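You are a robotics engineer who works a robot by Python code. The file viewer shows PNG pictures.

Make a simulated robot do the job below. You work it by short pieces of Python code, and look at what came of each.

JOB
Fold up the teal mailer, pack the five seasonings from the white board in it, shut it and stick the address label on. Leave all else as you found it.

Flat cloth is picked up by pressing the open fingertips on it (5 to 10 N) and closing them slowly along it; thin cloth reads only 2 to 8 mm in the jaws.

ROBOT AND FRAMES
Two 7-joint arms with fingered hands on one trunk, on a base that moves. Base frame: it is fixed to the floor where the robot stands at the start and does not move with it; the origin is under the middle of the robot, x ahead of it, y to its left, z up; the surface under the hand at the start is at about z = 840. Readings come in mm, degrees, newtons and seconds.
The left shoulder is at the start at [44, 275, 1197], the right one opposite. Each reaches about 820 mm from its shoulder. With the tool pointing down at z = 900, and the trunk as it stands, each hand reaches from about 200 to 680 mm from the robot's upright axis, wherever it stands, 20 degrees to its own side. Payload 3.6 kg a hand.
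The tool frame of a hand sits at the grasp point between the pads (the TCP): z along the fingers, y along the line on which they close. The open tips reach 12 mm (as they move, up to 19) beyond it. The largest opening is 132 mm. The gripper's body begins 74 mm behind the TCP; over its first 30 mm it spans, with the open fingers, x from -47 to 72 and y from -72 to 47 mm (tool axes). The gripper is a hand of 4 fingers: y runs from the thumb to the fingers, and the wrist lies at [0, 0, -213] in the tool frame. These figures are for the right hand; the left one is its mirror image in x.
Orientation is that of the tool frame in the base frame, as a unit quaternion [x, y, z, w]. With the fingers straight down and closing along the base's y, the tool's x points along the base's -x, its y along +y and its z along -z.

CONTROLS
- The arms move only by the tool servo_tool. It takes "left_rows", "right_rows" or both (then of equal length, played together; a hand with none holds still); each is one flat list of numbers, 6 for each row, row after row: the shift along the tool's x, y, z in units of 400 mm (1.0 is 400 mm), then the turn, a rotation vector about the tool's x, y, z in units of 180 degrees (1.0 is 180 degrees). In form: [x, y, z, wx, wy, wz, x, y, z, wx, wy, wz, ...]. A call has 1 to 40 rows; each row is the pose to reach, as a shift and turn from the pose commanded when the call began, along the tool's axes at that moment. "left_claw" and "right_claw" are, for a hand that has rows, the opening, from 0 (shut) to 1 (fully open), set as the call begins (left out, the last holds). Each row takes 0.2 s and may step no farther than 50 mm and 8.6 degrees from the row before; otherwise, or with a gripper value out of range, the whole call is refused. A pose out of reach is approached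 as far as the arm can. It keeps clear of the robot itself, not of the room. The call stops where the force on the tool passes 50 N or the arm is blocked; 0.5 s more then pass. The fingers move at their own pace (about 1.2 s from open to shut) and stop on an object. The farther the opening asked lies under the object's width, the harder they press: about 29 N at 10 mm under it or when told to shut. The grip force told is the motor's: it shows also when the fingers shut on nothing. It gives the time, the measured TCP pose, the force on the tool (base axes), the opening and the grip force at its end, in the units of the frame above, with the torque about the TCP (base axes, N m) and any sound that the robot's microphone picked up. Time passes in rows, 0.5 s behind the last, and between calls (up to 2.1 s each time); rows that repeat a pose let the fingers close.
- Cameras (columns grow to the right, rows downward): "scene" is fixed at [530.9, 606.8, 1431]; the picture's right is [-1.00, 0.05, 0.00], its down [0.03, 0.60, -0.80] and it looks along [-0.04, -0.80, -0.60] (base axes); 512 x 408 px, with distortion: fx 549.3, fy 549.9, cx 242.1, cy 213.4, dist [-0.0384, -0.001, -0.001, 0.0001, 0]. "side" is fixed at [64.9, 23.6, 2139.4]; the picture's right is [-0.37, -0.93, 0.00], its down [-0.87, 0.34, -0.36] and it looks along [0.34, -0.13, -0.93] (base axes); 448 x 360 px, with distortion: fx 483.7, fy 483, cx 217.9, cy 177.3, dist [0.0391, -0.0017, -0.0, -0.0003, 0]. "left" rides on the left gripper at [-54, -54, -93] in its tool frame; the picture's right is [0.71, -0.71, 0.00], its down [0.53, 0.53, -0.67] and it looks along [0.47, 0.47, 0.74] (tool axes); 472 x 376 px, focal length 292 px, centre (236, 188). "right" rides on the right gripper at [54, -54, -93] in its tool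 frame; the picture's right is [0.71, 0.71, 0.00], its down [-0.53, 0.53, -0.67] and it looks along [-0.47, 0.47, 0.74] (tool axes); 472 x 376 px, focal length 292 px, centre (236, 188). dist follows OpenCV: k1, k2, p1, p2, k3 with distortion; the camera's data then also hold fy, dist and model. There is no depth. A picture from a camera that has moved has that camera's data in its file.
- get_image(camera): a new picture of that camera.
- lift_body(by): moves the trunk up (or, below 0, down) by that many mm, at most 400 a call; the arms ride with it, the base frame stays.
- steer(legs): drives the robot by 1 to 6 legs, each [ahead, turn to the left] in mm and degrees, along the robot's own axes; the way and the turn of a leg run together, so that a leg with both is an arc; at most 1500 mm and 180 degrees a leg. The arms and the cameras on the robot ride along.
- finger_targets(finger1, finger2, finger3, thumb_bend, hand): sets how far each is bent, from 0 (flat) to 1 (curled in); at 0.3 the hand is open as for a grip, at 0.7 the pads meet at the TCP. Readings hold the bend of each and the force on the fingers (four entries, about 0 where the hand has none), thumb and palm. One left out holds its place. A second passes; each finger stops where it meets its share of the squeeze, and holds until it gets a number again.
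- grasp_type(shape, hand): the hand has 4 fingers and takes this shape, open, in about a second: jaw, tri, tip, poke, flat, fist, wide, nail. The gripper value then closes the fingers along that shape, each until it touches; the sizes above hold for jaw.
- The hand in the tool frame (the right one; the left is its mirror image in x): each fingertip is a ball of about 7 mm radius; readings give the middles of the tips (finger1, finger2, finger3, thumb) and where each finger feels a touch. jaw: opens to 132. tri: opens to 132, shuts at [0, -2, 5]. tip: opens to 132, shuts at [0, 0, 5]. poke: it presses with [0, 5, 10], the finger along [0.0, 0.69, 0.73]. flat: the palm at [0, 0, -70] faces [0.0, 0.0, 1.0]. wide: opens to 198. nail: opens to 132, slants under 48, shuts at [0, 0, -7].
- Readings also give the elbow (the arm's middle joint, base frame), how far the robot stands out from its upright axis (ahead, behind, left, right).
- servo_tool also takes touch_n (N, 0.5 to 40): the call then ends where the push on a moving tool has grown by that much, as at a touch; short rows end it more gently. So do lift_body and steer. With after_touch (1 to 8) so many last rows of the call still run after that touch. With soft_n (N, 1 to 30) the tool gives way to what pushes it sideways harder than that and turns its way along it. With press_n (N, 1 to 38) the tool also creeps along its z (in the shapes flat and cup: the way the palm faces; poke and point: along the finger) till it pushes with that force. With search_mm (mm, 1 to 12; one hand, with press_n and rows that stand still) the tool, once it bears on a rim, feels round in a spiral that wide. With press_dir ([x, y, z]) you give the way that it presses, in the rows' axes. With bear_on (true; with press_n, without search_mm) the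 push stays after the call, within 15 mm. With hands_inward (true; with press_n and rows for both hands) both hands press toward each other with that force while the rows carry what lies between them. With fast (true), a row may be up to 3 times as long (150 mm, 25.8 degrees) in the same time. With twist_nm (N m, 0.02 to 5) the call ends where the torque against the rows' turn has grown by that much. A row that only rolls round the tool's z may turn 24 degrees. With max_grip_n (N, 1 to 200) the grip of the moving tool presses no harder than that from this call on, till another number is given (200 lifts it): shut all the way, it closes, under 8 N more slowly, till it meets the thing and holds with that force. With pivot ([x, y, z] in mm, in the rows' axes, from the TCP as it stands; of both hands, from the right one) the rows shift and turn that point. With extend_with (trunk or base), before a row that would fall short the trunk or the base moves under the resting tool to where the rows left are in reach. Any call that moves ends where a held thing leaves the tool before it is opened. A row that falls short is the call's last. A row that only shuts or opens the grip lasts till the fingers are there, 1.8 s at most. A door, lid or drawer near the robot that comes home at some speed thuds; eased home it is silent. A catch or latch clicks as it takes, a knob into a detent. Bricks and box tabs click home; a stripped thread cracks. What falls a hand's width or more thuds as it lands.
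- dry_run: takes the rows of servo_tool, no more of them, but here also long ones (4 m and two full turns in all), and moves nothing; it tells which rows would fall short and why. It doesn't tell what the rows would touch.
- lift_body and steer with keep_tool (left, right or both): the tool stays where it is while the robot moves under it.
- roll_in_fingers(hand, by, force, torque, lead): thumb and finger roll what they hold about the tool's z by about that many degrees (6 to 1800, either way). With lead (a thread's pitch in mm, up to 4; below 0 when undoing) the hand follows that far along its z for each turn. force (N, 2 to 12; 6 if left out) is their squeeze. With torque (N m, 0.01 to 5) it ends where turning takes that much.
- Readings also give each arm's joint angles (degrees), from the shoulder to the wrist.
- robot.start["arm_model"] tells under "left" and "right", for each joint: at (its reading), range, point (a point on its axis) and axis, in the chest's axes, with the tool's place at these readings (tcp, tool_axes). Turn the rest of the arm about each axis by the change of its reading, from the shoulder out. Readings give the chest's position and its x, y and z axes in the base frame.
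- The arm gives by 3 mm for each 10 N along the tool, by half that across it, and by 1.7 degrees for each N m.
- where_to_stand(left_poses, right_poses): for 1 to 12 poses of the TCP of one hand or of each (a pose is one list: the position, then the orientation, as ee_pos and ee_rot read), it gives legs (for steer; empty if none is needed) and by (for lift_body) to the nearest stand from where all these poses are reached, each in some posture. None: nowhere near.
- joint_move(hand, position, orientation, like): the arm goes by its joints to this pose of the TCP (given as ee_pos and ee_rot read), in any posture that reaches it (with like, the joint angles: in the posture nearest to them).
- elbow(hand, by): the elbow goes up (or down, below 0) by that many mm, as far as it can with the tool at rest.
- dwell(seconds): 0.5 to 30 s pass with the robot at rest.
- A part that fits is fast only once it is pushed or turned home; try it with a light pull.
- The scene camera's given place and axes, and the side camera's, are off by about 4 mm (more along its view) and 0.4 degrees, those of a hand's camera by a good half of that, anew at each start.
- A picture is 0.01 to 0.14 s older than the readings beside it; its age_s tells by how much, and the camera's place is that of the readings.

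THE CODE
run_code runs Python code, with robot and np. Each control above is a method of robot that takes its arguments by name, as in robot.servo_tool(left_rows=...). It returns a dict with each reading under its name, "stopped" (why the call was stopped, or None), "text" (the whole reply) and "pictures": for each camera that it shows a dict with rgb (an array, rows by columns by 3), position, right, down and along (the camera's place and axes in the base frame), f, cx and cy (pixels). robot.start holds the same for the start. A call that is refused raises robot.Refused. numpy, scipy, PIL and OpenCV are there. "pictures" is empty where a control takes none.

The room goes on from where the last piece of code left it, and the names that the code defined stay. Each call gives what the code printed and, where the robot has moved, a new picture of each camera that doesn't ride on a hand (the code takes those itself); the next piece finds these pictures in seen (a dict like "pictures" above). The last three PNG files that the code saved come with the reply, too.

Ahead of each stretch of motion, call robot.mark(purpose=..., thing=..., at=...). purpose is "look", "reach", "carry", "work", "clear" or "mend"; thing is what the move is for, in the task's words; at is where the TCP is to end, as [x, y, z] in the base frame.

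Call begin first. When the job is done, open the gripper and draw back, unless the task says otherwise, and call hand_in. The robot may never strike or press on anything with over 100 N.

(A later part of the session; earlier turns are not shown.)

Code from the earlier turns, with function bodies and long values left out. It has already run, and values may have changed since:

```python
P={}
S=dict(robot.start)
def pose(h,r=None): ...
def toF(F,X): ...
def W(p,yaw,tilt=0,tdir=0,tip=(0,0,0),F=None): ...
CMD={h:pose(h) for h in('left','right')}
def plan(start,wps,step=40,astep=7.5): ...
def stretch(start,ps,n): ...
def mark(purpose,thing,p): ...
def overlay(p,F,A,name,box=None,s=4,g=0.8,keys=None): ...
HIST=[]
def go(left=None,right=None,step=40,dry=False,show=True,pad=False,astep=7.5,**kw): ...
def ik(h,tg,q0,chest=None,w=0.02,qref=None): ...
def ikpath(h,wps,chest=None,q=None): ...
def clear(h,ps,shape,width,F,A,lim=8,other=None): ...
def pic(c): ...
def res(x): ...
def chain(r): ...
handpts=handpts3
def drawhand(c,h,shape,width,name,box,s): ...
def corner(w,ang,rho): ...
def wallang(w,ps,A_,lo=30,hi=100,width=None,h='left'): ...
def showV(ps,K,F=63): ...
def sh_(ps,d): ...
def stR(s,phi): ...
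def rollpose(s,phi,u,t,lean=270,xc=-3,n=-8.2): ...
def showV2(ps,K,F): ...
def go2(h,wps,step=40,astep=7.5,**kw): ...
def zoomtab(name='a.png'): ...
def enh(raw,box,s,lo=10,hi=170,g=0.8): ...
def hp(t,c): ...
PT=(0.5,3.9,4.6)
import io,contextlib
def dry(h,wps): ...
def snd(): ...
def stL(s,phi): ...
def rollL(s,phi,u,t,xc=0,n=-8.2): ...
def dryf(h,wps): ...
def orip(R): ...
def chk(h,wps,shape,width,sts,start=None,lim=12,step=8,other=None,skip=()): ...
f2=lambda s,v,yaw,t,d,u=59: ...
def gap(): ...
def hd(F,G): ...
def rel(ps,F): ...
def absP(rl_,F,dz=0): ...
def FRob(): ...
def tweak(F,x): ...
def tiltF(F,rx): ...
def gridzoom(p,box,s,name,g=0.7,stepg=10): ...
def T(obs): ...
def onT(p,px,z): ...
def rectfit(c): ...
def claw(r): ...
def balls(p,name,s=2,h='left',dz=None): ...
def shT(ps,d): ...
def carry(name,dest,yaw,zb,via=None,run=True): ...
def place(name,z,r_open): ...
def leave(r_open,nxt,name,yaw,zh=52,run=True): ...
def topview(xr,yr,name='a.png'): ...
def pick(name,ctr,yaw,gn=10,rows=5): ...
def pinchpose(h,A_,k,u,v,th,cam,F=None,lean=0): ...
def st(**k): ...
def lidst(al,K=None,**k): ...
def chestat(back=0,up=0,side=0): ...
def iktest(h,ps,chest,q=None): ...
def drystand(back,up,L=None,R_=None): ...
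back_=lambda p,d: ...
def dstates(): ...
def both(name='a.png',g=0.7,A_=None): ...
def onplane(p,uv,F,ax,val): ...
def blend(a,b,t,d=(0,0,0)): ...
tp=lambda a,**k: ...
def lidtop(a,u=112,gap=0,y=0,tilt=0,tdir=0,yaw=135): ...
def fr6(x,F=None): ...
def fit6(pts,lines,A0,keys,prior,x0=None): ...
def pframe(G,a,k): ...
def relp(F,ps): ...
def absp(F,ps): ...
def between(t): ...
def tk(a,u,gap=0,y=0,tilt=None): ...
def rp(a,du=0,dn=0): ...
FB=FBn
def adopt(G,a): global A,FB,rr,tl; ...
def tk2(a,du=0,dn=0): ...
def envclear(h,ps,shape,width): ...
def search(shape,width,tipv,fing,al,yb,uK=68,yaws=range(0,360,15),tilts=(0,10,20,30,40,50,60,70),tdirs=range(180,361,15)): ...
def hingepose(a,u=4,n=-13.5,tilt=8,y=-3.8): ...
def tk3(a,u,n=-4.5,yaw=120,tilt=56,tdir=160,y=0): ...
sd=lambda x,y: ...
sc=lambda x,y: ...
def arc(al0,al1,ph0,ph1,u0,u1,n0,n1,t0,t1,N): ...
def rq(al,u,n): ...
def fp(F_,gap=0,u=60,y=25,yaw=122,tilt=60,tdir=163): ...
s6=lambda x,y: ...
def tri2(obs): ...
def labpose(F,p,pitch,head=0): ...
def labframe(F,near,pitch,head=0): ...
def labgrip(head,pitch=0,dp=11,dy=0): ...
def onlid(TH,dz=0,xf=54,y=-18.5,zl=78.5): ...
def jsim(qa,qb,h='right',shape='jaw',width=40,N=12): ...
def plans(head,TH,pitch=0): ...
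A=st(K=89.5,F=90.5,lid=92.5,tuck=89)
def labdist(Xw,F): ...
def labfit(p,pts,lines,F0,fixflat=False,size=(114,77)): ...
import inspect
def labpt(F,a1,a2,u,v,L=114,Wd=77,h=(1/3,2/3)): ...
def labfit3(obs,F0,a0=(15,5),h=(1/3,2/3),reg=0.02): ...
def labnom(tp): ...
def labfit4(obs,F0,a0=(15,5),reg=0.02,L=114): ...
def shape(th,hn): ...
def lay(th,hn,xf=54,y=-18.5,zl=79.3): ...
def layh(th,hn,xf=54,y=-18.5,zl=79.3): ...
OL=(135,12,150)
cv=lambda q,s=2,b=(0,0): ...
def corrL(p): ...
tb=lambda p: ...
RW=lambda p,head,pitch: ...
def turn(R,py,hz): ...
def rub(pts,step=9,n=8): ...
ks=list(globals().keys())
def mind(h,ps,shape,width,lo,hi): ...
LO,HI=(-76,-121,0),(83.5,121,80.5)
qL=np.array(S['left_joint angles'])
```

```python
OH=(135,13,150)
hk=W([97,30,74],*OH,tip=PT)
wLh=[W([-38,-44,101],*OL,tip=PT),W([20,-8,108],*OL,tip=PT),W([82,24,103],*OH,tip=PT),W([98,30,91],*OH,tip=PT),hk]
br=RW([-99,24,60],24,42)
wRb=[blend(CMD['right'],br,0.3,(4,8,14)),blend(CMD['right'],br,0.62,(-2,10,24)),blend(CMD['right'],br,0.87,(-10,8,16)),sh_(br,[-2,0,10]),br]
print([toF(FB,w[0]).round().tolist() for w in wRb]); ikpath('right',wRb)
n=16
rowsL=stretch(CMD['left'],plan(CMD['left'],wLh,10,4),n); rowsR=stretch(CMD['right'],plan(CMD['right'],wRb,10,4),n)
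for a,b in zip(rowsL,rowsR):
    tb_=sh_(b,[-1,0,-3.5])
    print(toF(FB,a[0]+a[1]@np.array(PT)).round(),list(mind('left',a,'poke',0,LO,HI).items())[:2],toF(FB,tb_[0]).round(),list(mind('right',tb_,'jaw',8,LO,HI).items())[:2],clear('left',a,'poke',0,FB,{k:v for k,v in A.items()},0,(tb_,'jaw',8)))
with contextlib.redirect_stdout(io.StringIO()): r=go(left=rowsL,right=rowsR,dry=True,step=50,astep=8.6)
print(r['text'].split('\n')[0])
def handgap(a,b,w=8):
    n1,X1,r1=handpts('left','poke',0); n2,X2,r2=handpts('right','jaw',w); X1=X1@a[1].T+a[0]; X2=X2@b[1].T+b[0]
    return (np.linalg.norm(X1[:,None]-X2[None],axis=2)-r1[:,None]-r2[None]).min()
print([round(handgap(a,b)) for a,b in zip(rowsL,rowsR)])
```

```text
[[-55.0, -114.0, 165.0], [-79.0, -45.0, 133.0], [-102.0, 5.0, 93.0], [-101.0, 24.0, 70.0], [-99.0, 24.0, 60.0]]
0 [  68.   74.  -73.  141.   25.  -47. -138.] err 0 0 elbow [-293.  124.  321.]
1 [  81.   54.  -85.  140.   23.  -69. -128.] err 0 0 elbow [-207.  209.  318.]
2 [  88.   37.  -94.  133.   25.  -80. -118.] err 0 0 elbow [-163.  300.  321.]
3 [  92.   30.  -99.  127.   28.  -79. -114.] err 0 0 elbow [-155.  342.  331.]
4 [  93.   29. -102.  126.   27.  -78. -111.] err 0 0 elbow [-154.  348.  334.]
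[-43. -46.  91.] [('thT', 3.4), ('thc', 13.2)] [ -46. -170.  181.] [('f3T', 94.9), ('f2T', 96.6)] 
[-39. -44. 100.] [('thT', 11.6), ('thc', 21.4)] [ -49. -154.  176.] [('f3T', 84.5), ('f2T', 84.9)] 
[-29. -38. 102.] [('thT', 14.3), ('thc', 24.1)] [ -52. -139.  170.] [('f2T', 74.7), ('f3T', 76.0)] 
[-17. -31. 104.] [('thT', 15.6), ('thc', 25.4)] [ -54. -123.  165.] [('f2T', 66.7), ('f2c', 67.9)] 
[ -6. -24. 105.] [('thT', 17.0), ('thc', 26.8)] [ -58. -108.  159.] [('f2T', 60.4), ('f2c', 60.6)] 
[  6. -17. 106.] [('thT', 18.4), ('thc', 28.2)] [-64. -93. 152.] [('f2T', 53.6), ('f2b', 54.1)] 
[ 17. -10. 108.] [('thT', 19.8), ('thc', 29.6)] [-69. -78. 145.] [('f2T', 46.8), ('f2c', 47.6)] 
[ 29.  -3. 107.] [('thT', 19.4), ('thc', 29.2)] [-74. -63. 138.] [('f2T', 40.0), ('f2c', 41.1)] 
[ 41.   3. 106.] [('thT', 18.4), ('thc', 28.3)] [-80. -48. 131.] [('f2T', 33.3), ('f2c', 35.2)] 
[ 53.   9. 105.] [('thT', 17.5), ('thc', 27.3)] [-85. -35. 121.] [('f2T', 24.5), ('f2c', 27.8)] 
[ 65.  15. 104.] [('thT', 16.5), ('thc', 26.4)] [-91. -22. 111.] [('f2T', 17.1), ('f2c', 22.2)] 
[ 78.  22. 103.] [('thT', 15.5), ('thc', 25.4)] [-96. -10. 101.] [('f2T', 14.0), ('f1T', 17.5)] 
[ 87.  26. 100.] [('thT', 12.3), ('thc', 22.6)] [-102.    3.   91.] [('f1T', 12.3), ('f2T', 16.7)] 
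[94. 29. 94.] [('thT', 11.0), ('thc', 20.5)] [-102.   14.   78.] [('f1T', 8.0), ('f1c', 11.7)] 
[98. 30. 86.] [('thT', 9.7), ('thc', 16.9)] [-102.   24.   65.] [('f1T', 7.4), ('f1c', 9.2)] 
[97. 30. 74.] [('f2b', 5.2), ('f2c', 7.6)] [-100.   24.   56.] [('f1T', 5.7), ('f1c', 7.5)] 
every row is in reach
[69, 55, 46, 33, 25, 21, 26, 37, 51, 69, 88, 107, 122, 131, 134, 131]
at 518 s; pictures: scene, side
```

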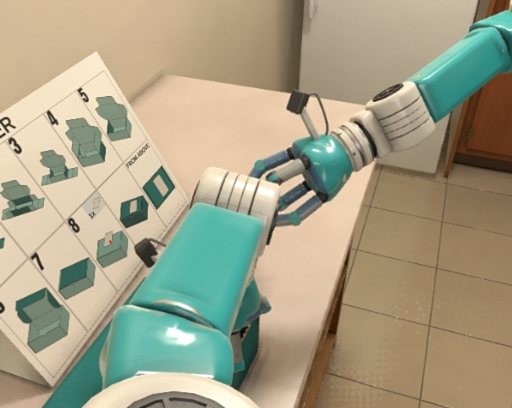

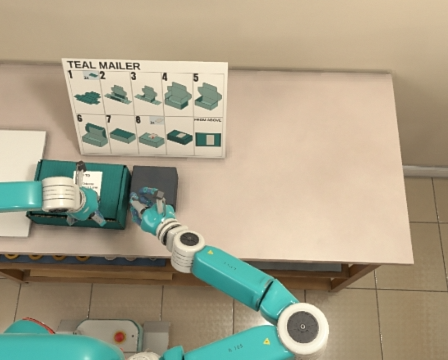

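```python
mark('clear','address label',rowsL[3][0])
r=go(left=rowsL[:4],step=50,astep=8.6)
pic('left'); pic('side'); pic('right')
enh(P['left'],(0,0,472,376),2,0,255,0.9).save('l.png')
overlay(P['side'],FB,A,'d.png',(10,145,150,245),8); overlay(P['right'],FB,A,'r.png',(40,20,320,260),4)
```

```text
t 519.4 stopped None
left tcpB [-15.4 -33.4 106.4] F_B [-0.2 -0.6  0.8] w 0.0 ff [0.0, 0.0, 0.0, 0.0, 0.0, 0.1] err [-0.3 -0.4 -2.4] roterr [-0.1  0.3 -0.1]
   tips [[-6.6, -16.8, 134.3], [-32.6, -17.2, 129.4], [-33.9, -43.9, 132.1], [-13.8, -33.2, 100.5]] q [99.6, 15.8, -84.0, 73.3, -88.3, 72.5, 30.4]
at 519 s; pictures: scene, side, l.png, d.png, r.png
```

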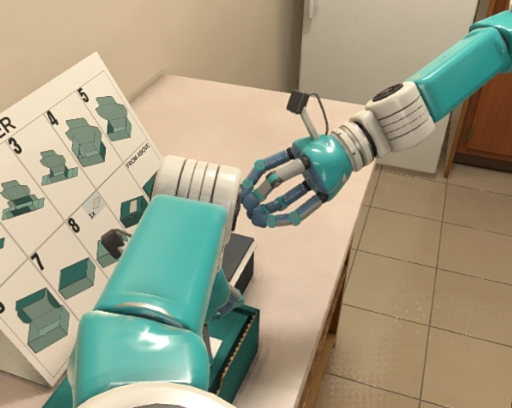

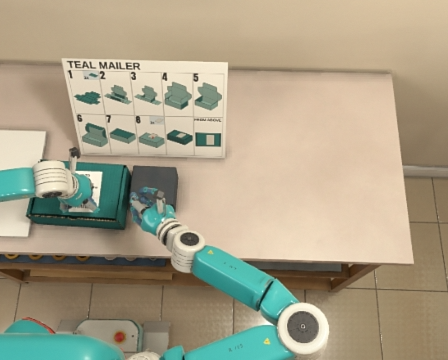

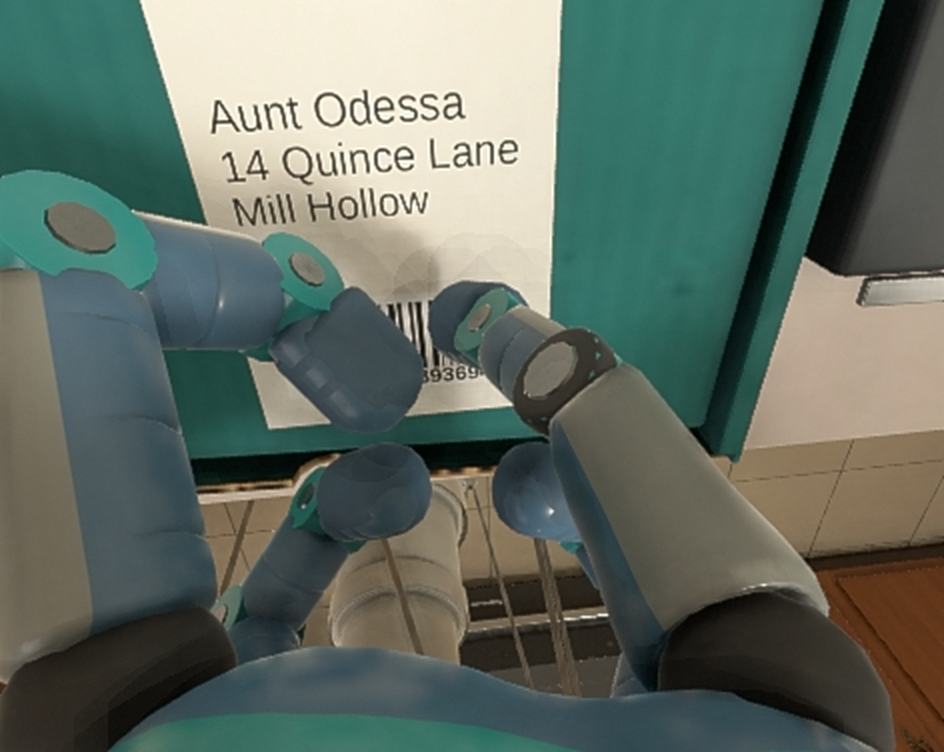

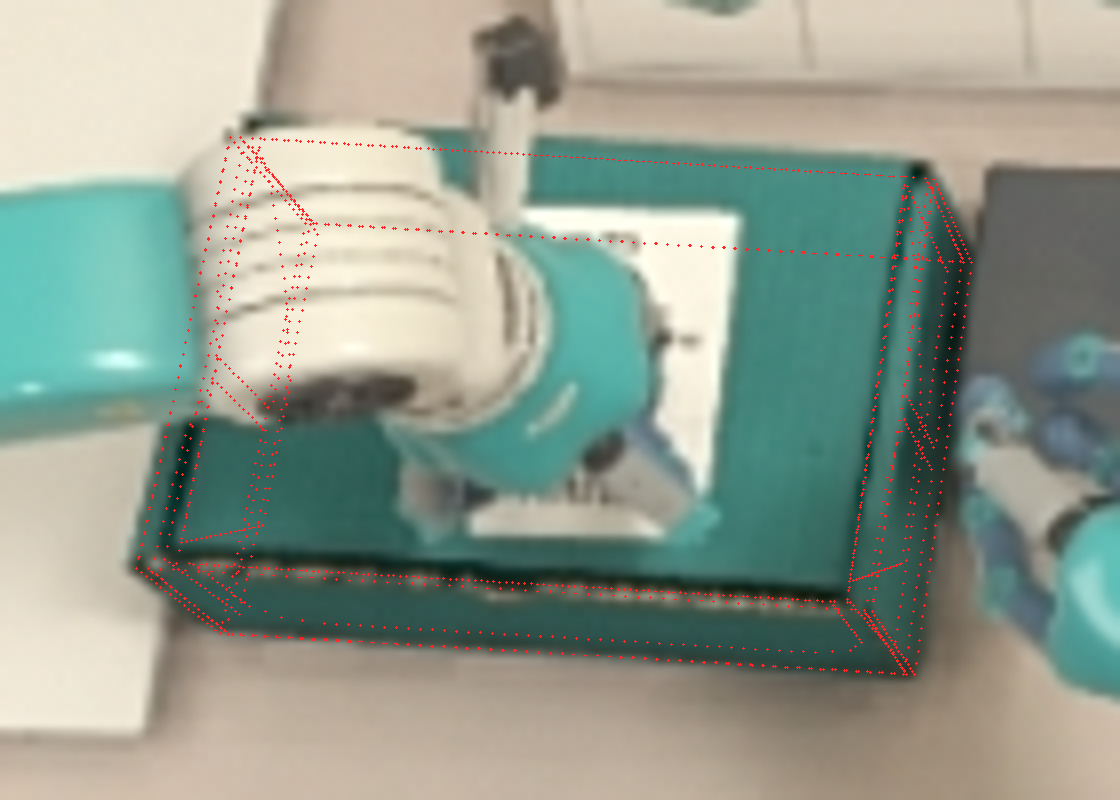

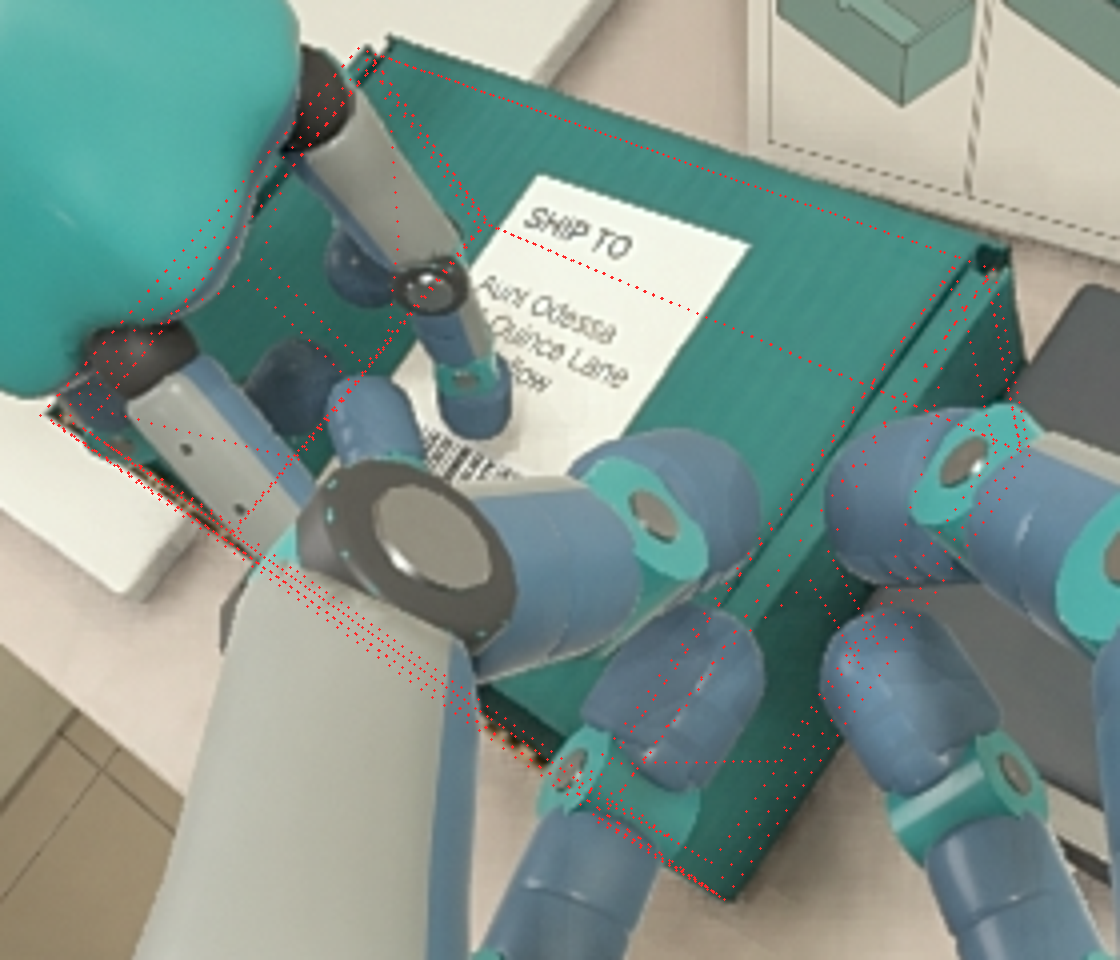

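```python
wLh2=[sh_(w,[0,0,2.5]) for w in wLh[1:]]
n=16
rowsL=stretch(CMD['left'],plan(CMD['left'],wLh2,8,4),n)
br2=sh_(br,[3,0,3]); wRb2=wRb[:3]+[sh_(br2,[-4,0,10]),br2]
rowsR=stretch(CMD['right'],plan(CMD['right'],wRb2,10,4),n)
print([round(handgap(a,b)) for a,b in zip(rowsL,rowsR)])
with contextlib.redirect_stdout(io.StringIO()): r=go(left=rowsL,right=rowsR,dry=True,step=50,astep=8.6)
print(r['text'].split('\n')[0])
if r['text'].startswith('every row'):
    mark('mend','teal mailer',rowsL[-1][0])
    r=go(left=rowsL,right=rowsR,step=50,astep=8.6,right_claw=0.0)
    print(mind('left',pose('left'),'poke',0,LO,HI),mind('right',pose('right'),'jaw',0,LO,HI))
    pic('left'); pic('side'); pic('right')
    overlay(P['left'],FB,A,'l.png',(0,0,472,376),2)
    overlay(P['side'],FB,A,'d.png',(10,145,150,245),8); overlay(P['right'],FB,A,'r.png',(0,0,472,376),2)
```

```text
[87, 75, 65, 56, 50, 49, 54, 62, 72, 86, 101, 115, 128, 134, 131, 128]
every row is in reach
t 523.1 stopped None
left tcpB [98.  27.9 78.1] F_B [ 0.   0.  -0.2] w 0.0 ff [0.0, 0.0, 0.0, 0.0, 0.0, 0.0] err [-1.1 -0.2 -3.8] roterr [ 0.1  0.6 -0. ]
   tips [[106.5, 44.7, 106.1], [80.6, 44.3, 100.8], [79.2, 17.6, 103.7], [99.6, 28.2, 72.2]] q [94.0, 10.3, -82.9, 40.5, -85.5, 71.3, 1.2]
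right tcpB [-96.7  23.9  60. ] F_B [ 0.2  0.1 -0.4] w 0.1 ff [0.0, 0.0, 0.0, 0.0, 0.0, 0.0] err [-0.7 -0.1 -3. ] roterr [ 0.1 -0.5  0.1]
   tips [[-88.6, 22.4, 59.7], [-93.4, 21.0, 52.7], [-96.8, 28.8, 53.3], [-92.3, 30.3, 59.1]] q [65.7, 28.8, -78.2, 126.4, 18.2, -89.8, -139.6]
{'f2b': 4.3, 'f2c': 6.7, 'thT': 7.1, 'f3b': 9.8} {'f1T': 3.1, 'f1c': 4.9, 'f1b': 6.1, 'thT': 8.9}
at 523 s; pictures: scene, side, l.png, d.png, r.png
```

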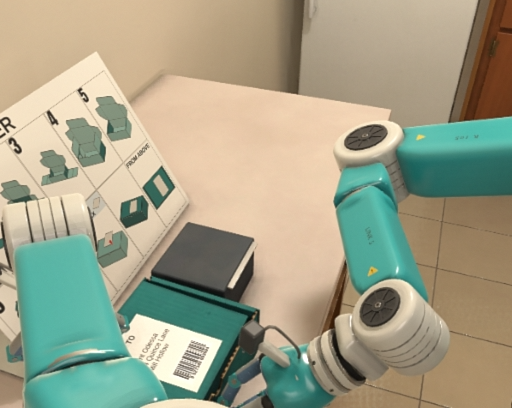

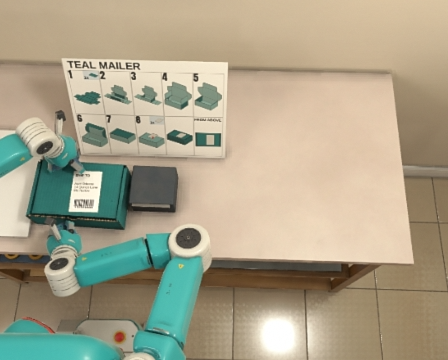

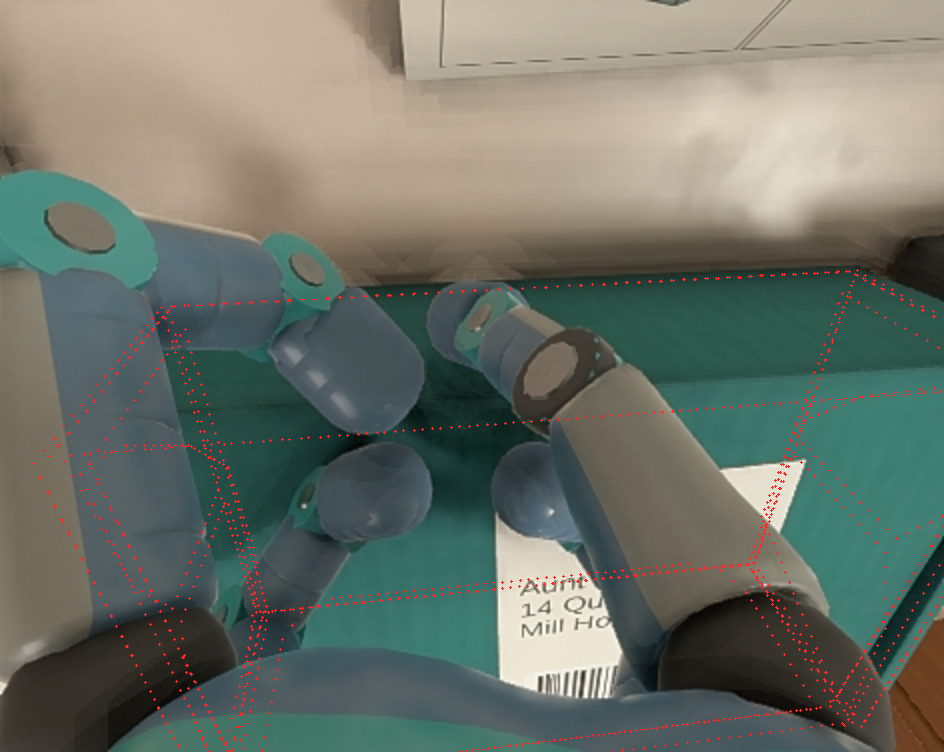

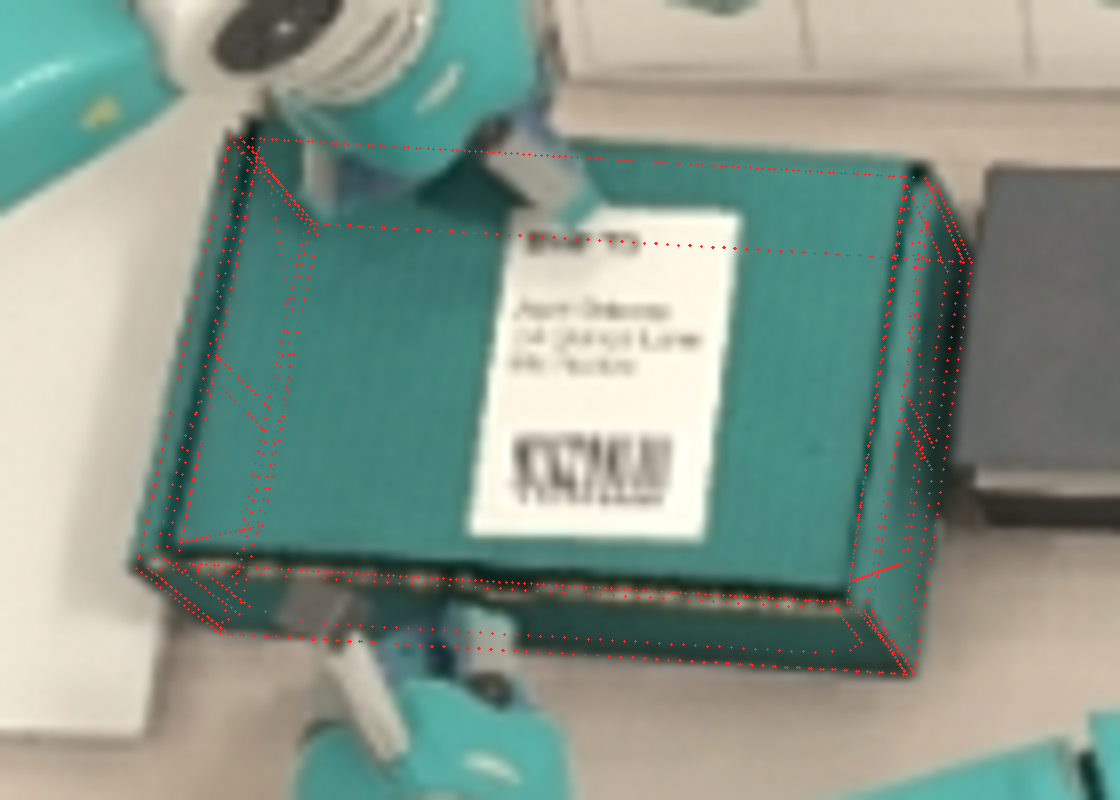

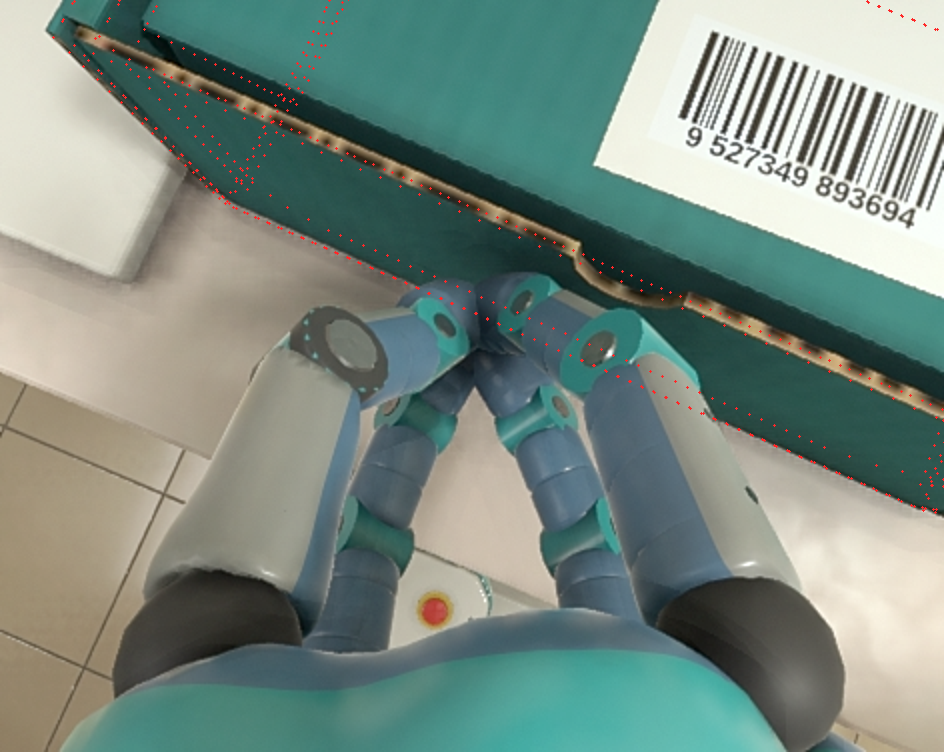

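```python
cl_,cr_=CMD['left'],CMD['right']
mark('mend','teal mailer',sh_(cl_,[-17,0,1])[0])
rl=[sh_(cl_,[-x,0,1]) for x in (4,7.5,10,12,14,15.5,17)]
rr=[sh_(cr_,[x,0,0]) for x in (2,3.5,4.5,4.5,4.5,4.5,4.5)]
r=go(left=rl,right=rr,step=50,touch_n=15)
pic('left'); pic('side'); pic('right')
overlay(P['left'],FB,A,'l.png',(0,0,472,376),2)
overlay(P['side'],FB,A,'d.png',(10,145,150,245),8); overlay(P['right'],FB,A,'r.png',(0,0,472,376),2)
```

```text
t 525.0 stopped None
left tcpB [82.6 29.1 78.5] F_B [3.1 0.1 0. ] w 0.0 ff [0.0, 0.0, 0.0, 0.0, 4.0, 0.1] err [ 0.4  1.  -4.4] roterr [0.1 0.5 0.2]
   tips [[90.9, 45.9, 106.5], [65.0, 45.3, 101.2], [63.8, 18.7, 104.0], [85.2, 25.8, 73.1]] q [94.0, 14.3, -83.8, 50.1, -86.7, 70.5, 7.2]
right tcpB [-92.   24.2  60.7] F_B [-3.8 -0.3 -0.3] w 0.1 ff [3.9, 0.1, 0.0, 0.0, 0.1, 0.0] err [-0.5  0.2 -2.3] roterr [ 0.1 -0.5  0.1]
   tips [[-83.9, 22.7, 60.4], [-88.7, 21.3, 53.4], [-92.0, 29.1, 54.0], [-87.5, 30.6, 59.8]] q [66.0, 28.9, -78.0, 125.8, 18.6, -89.3, -139.9]
  >> left_touch: [-, -, -, [3.0, 0.4, 5.5]]
  >> right_touch: [[23.6, -1.4, -2.5], -, -, -]
at 525 s; pictures: scene, side, l.png, d.png, r.png
```

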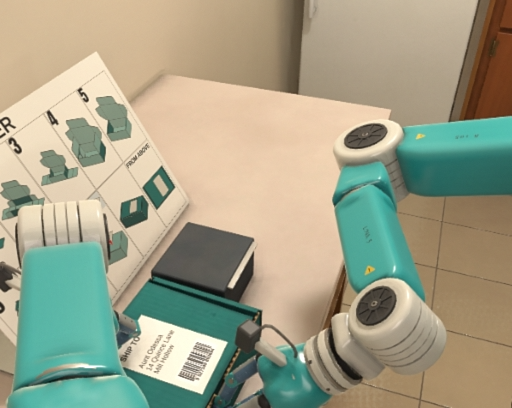

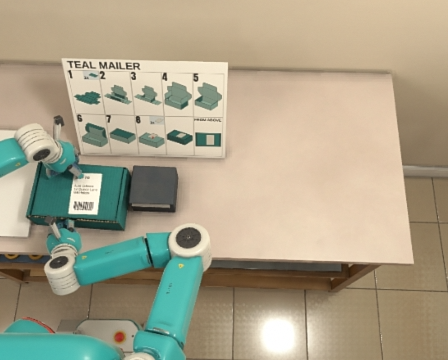

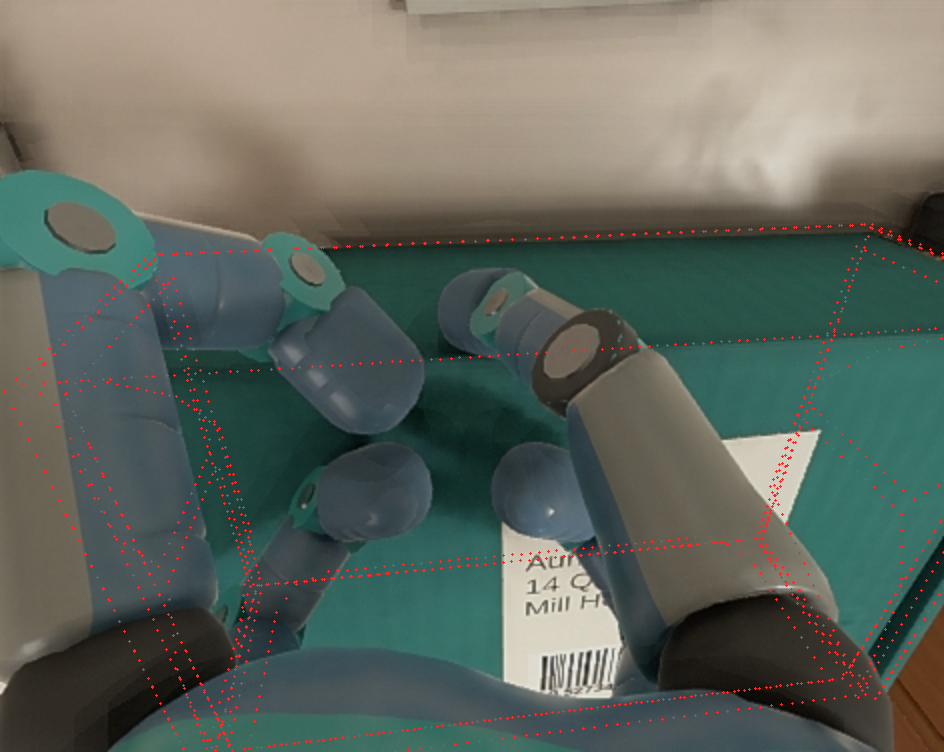

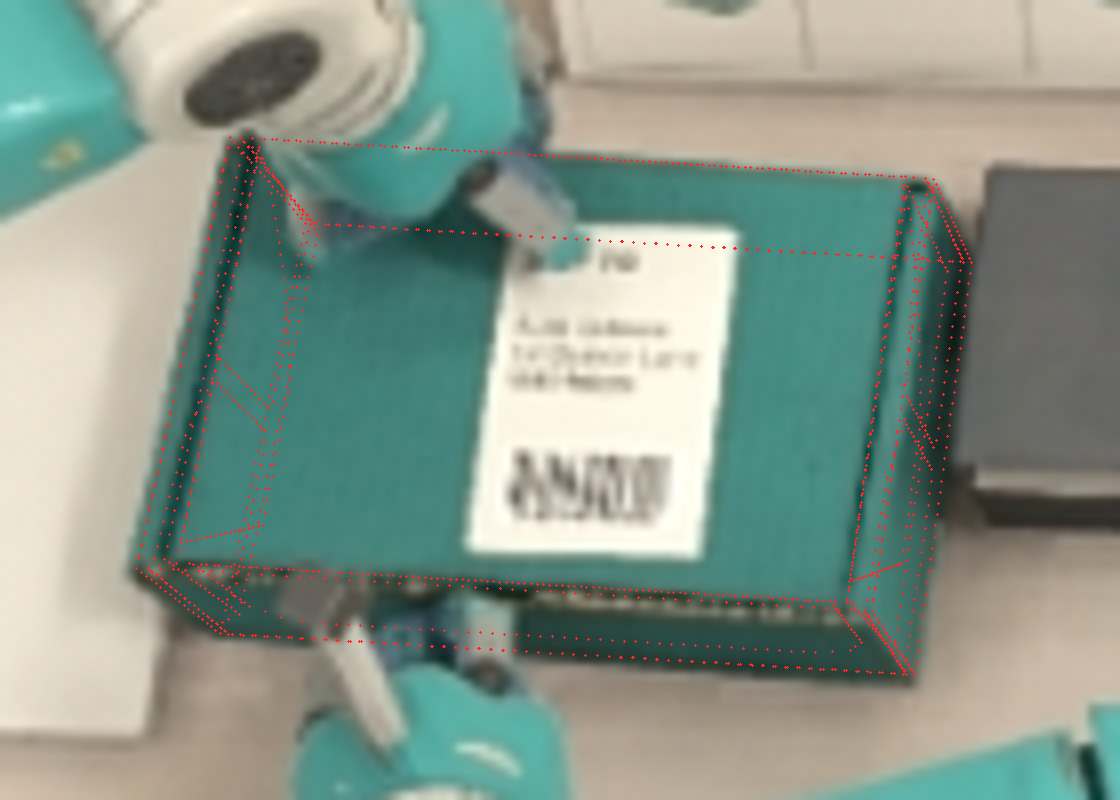

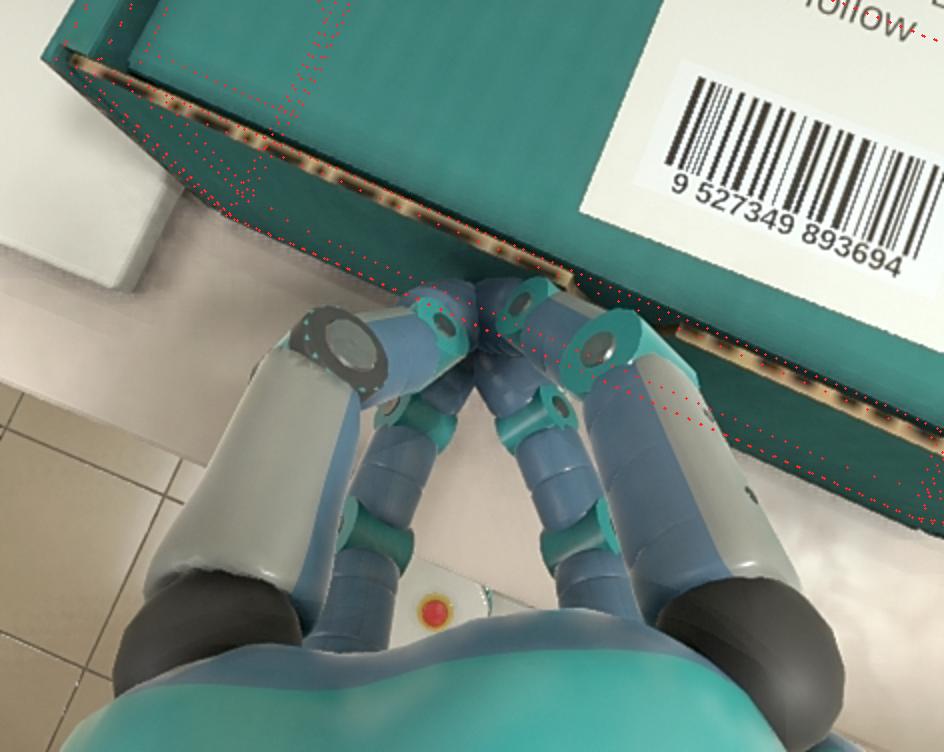

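```python
cl_,cr_=CMD['left'],CMD['right']
mark('mend','teal mailer',sh_(cl_,[-3.5,0,0])[0])
rl=[sh_(cl_,[-x,0,0]) for x in (1.2,2.4,3.5)]
rr=[sh_(cr_,[x,0,0]) for x in (0.5,1,1.5)]
r=go(left=rl,right=rr,step=50,touch_n=10)
pic('left'); pic('side'); pic('right')
overlay(P['left'],FB,A,'l.png',(0,0,472,376),2)
enh(P['side'],(10,145,150,245),8,0,255,0.9).save('d.png'); enh(P['right'],(0,0,472,260),3,0,255,0.8).save('r.png')
```

```text
t 526.1 stopped None
left tcpB [80.4 29.  80.7] F_B [ 7.1 -0.  -1.1] w 0.0 ff [0.1, 0.1, 0.0, 0.0, 7.1, 0.0] err [ 1.8  0.8 -2.2] roterr [0.2 0.3 0.2]
   tips [[88.6, 45.8, 108.7], [62.8, 45.2, 103.3], [61.5, 18.6, 106.2], [82.2, 27.9, 74.4]] q [94.0, 15.0, -83.9, 51.6, -86.9, 70.4, 8.2]
right tcpB [-92.2  24.2  60.8] F_B [-7.6  0.4  1.6] w 0.1 ff [7.2, 0.1, 0.1, 0.0, 0.1, 0.0] err [-2.2  0.2 -2.2] roterr [ 0.1 -0.5  0.2]
   tips [[-84.1, 22.7, 60.5], [-88.9, 21.2, 53.5], [-92.2, 29.0, 54.1], [-87.7, 30.6, 59.9]] q [66.0, 29.0, -78.0, 125.9, 18.5, -89.2, -139.8]
  >> left_touch: [-, -, -, [3.2, 3.1, 4.6]]
  >> right_touch: [[24.0, -1.4, -2.8], -, -, -]
at 526 s; pictures: scene, side, l.png, d.png, r.png
```

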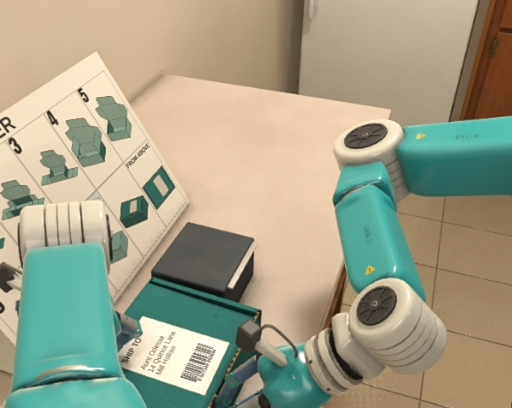

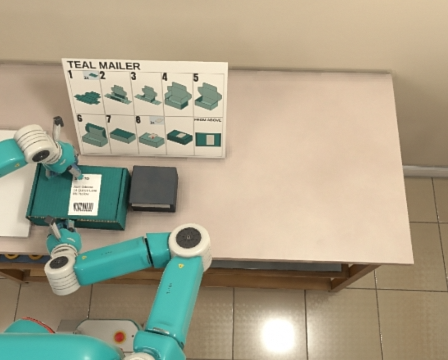

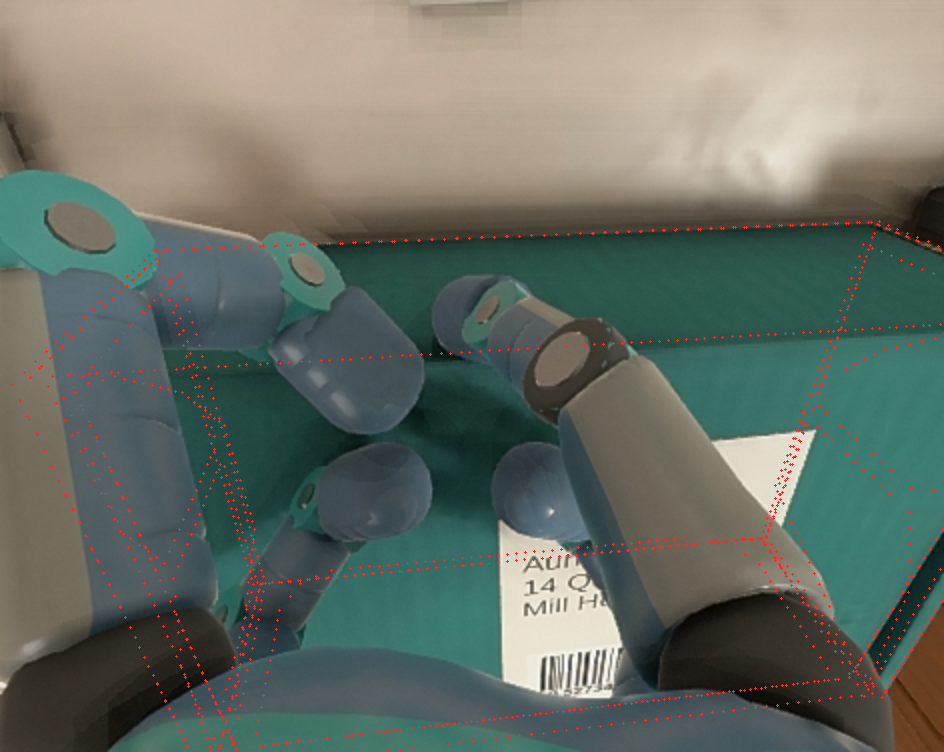

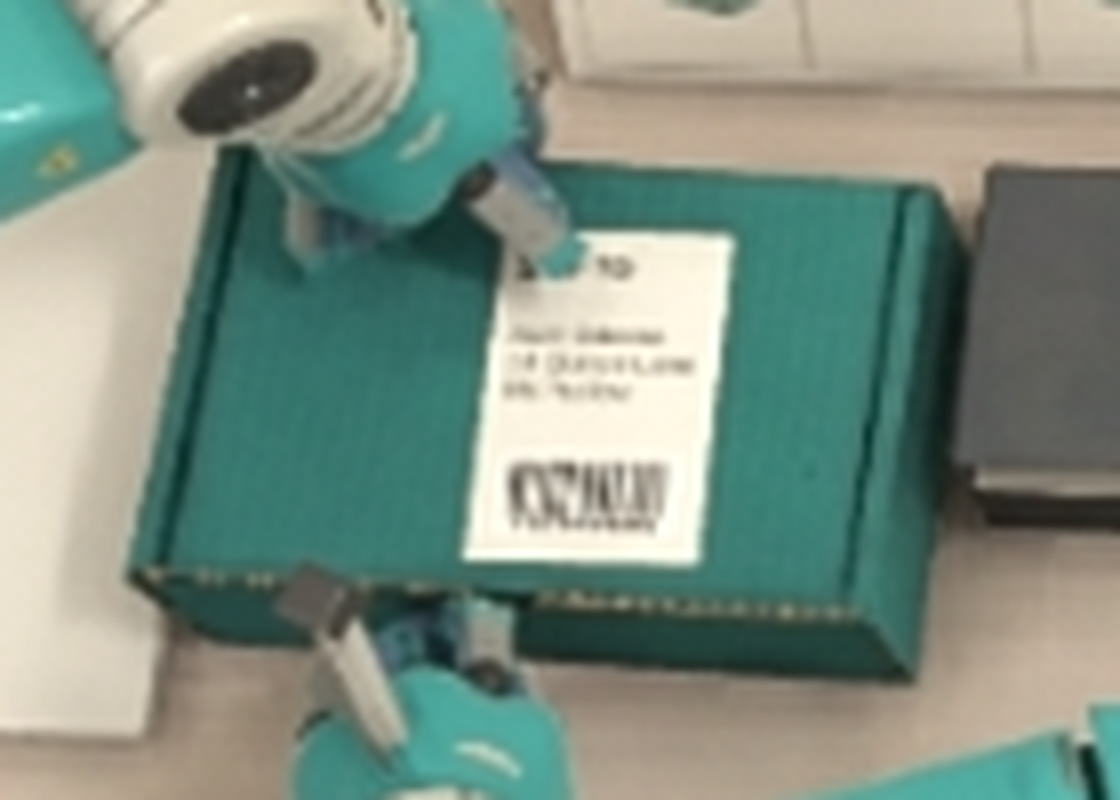

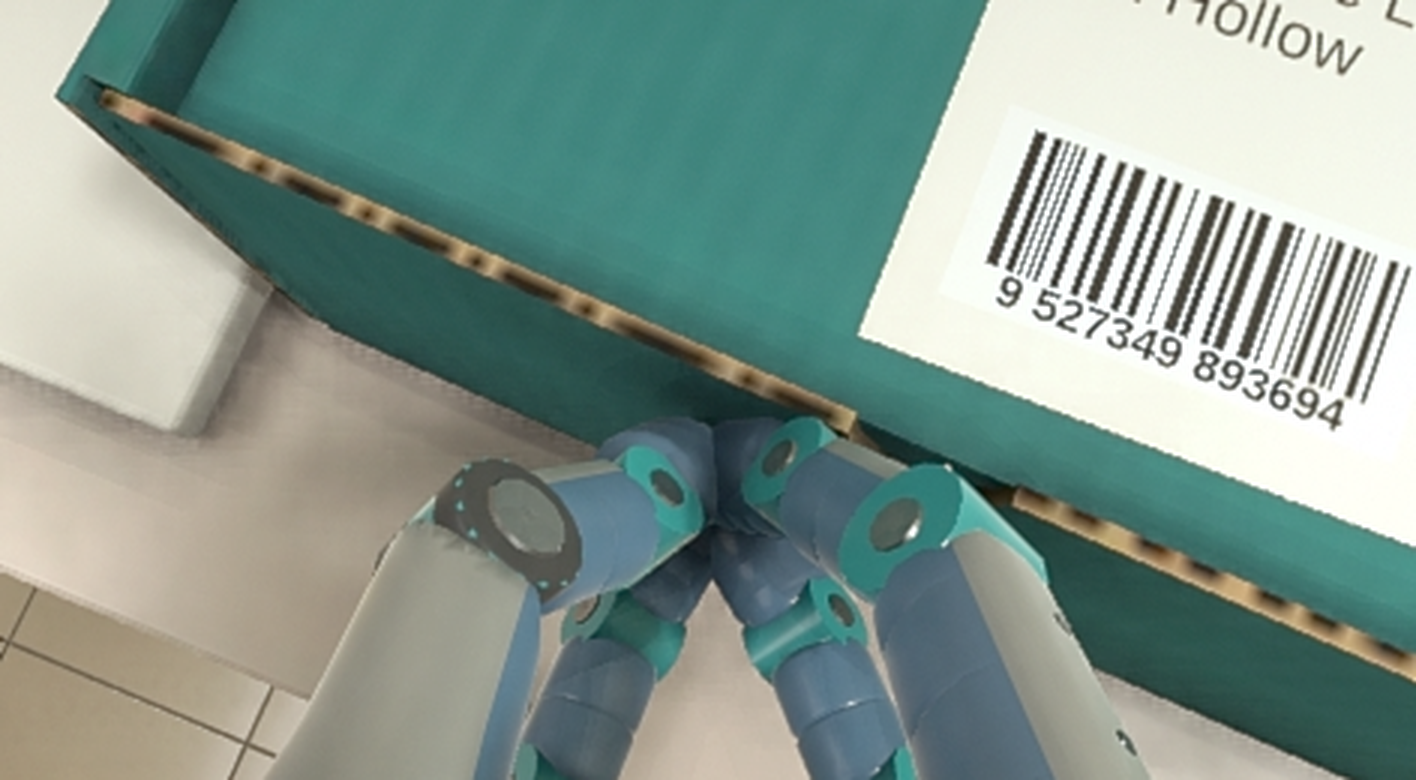

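```python
cl_,cr_=CMD['left'],CMD['right']
wl=[sh_(cl_,[5,0,0]),sh_(cl_,[11,1,3]),sh_(cl_,[15,4,18]),sh_(cl_,[12,12,42])]
wr=[sh_(cr_,[-4,0,0]),sh_(cr_,[-10,0,3]),sh_(cr_,[-17,-3,16]),sh_(cr_,[-20,-10,38])]
with contextlib.redirect_stdout(io.StringIO()): r=go(left=wl,right=wr,dry=True,step=50)
print(r['text'].split('\n')[0], envclear('left',wl[-1],'poke',0),envclear('left',wl[-2],'poke',0))
if r['text'].startswith('every row'):
    mark('clear','teal mailer',wl[-1][0])
    r=go(left=wl,right=wr,step=50)
    pic('left'); pic('side'); pic('right')
    enh(P['left'],(0,0,472,376),2,0,255,0.8).save('l.png')
    overlay(P['side'],FB,A,'d.png',(10,145,150,245),8); enh(P['right'],(0,0,472,300),3,0,255,0.8).save('r.png')
```

```text
every row is in reach {'disp': (154, 'f3a'), 'label': (173, 'f3a'), 'stand': (72, 'cam')} {'disp': (135, 'f3a'), 'label': (156, 'f3a'), 'stand': (57, 'cam')}
t 527.5 stopped None
left tcpB [ 89.9  39.8 121.5] F_B [0.8 0.2 0.5] w 0.0 ff [0.0, 0.0, 0.1, 0.0, 0.0, 0.0] err [-0.7 -0.3 -3.4] roterr [-0.   0.5  0.1]
   tips [[98.3, 56.7, 149.4], [72.4, 56.2, 144.2], [71.1, 29.5, 147.1], [90.1, 39.3, 116.7]] q [97.1, 16.2, -81.8, 48.9, -84.4, 74.4, 4.5]
right tcpB [-110.8   13.9   96.8] F_B [0.1 0.4 1. ] w 0.1 ff [0.1, 0.0, 0.1, 0.0, 0.1, 0.0] err [-0.8 -0.1 -4.2] roterr [-0.1 -0.5  0.1]
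   tips [[-102.7, 12.4, 96.5], [-107.5, 10.9, 89.5], [-110.8, 18.7, 90.1], [-106.3, 20.3, 95.9]] q [68.8, 30.3, -74.6, 132.5, 23.4, -95.3, -138.9]
at 528 s; pictures: scene, side, l.png, d.png, r.png
```

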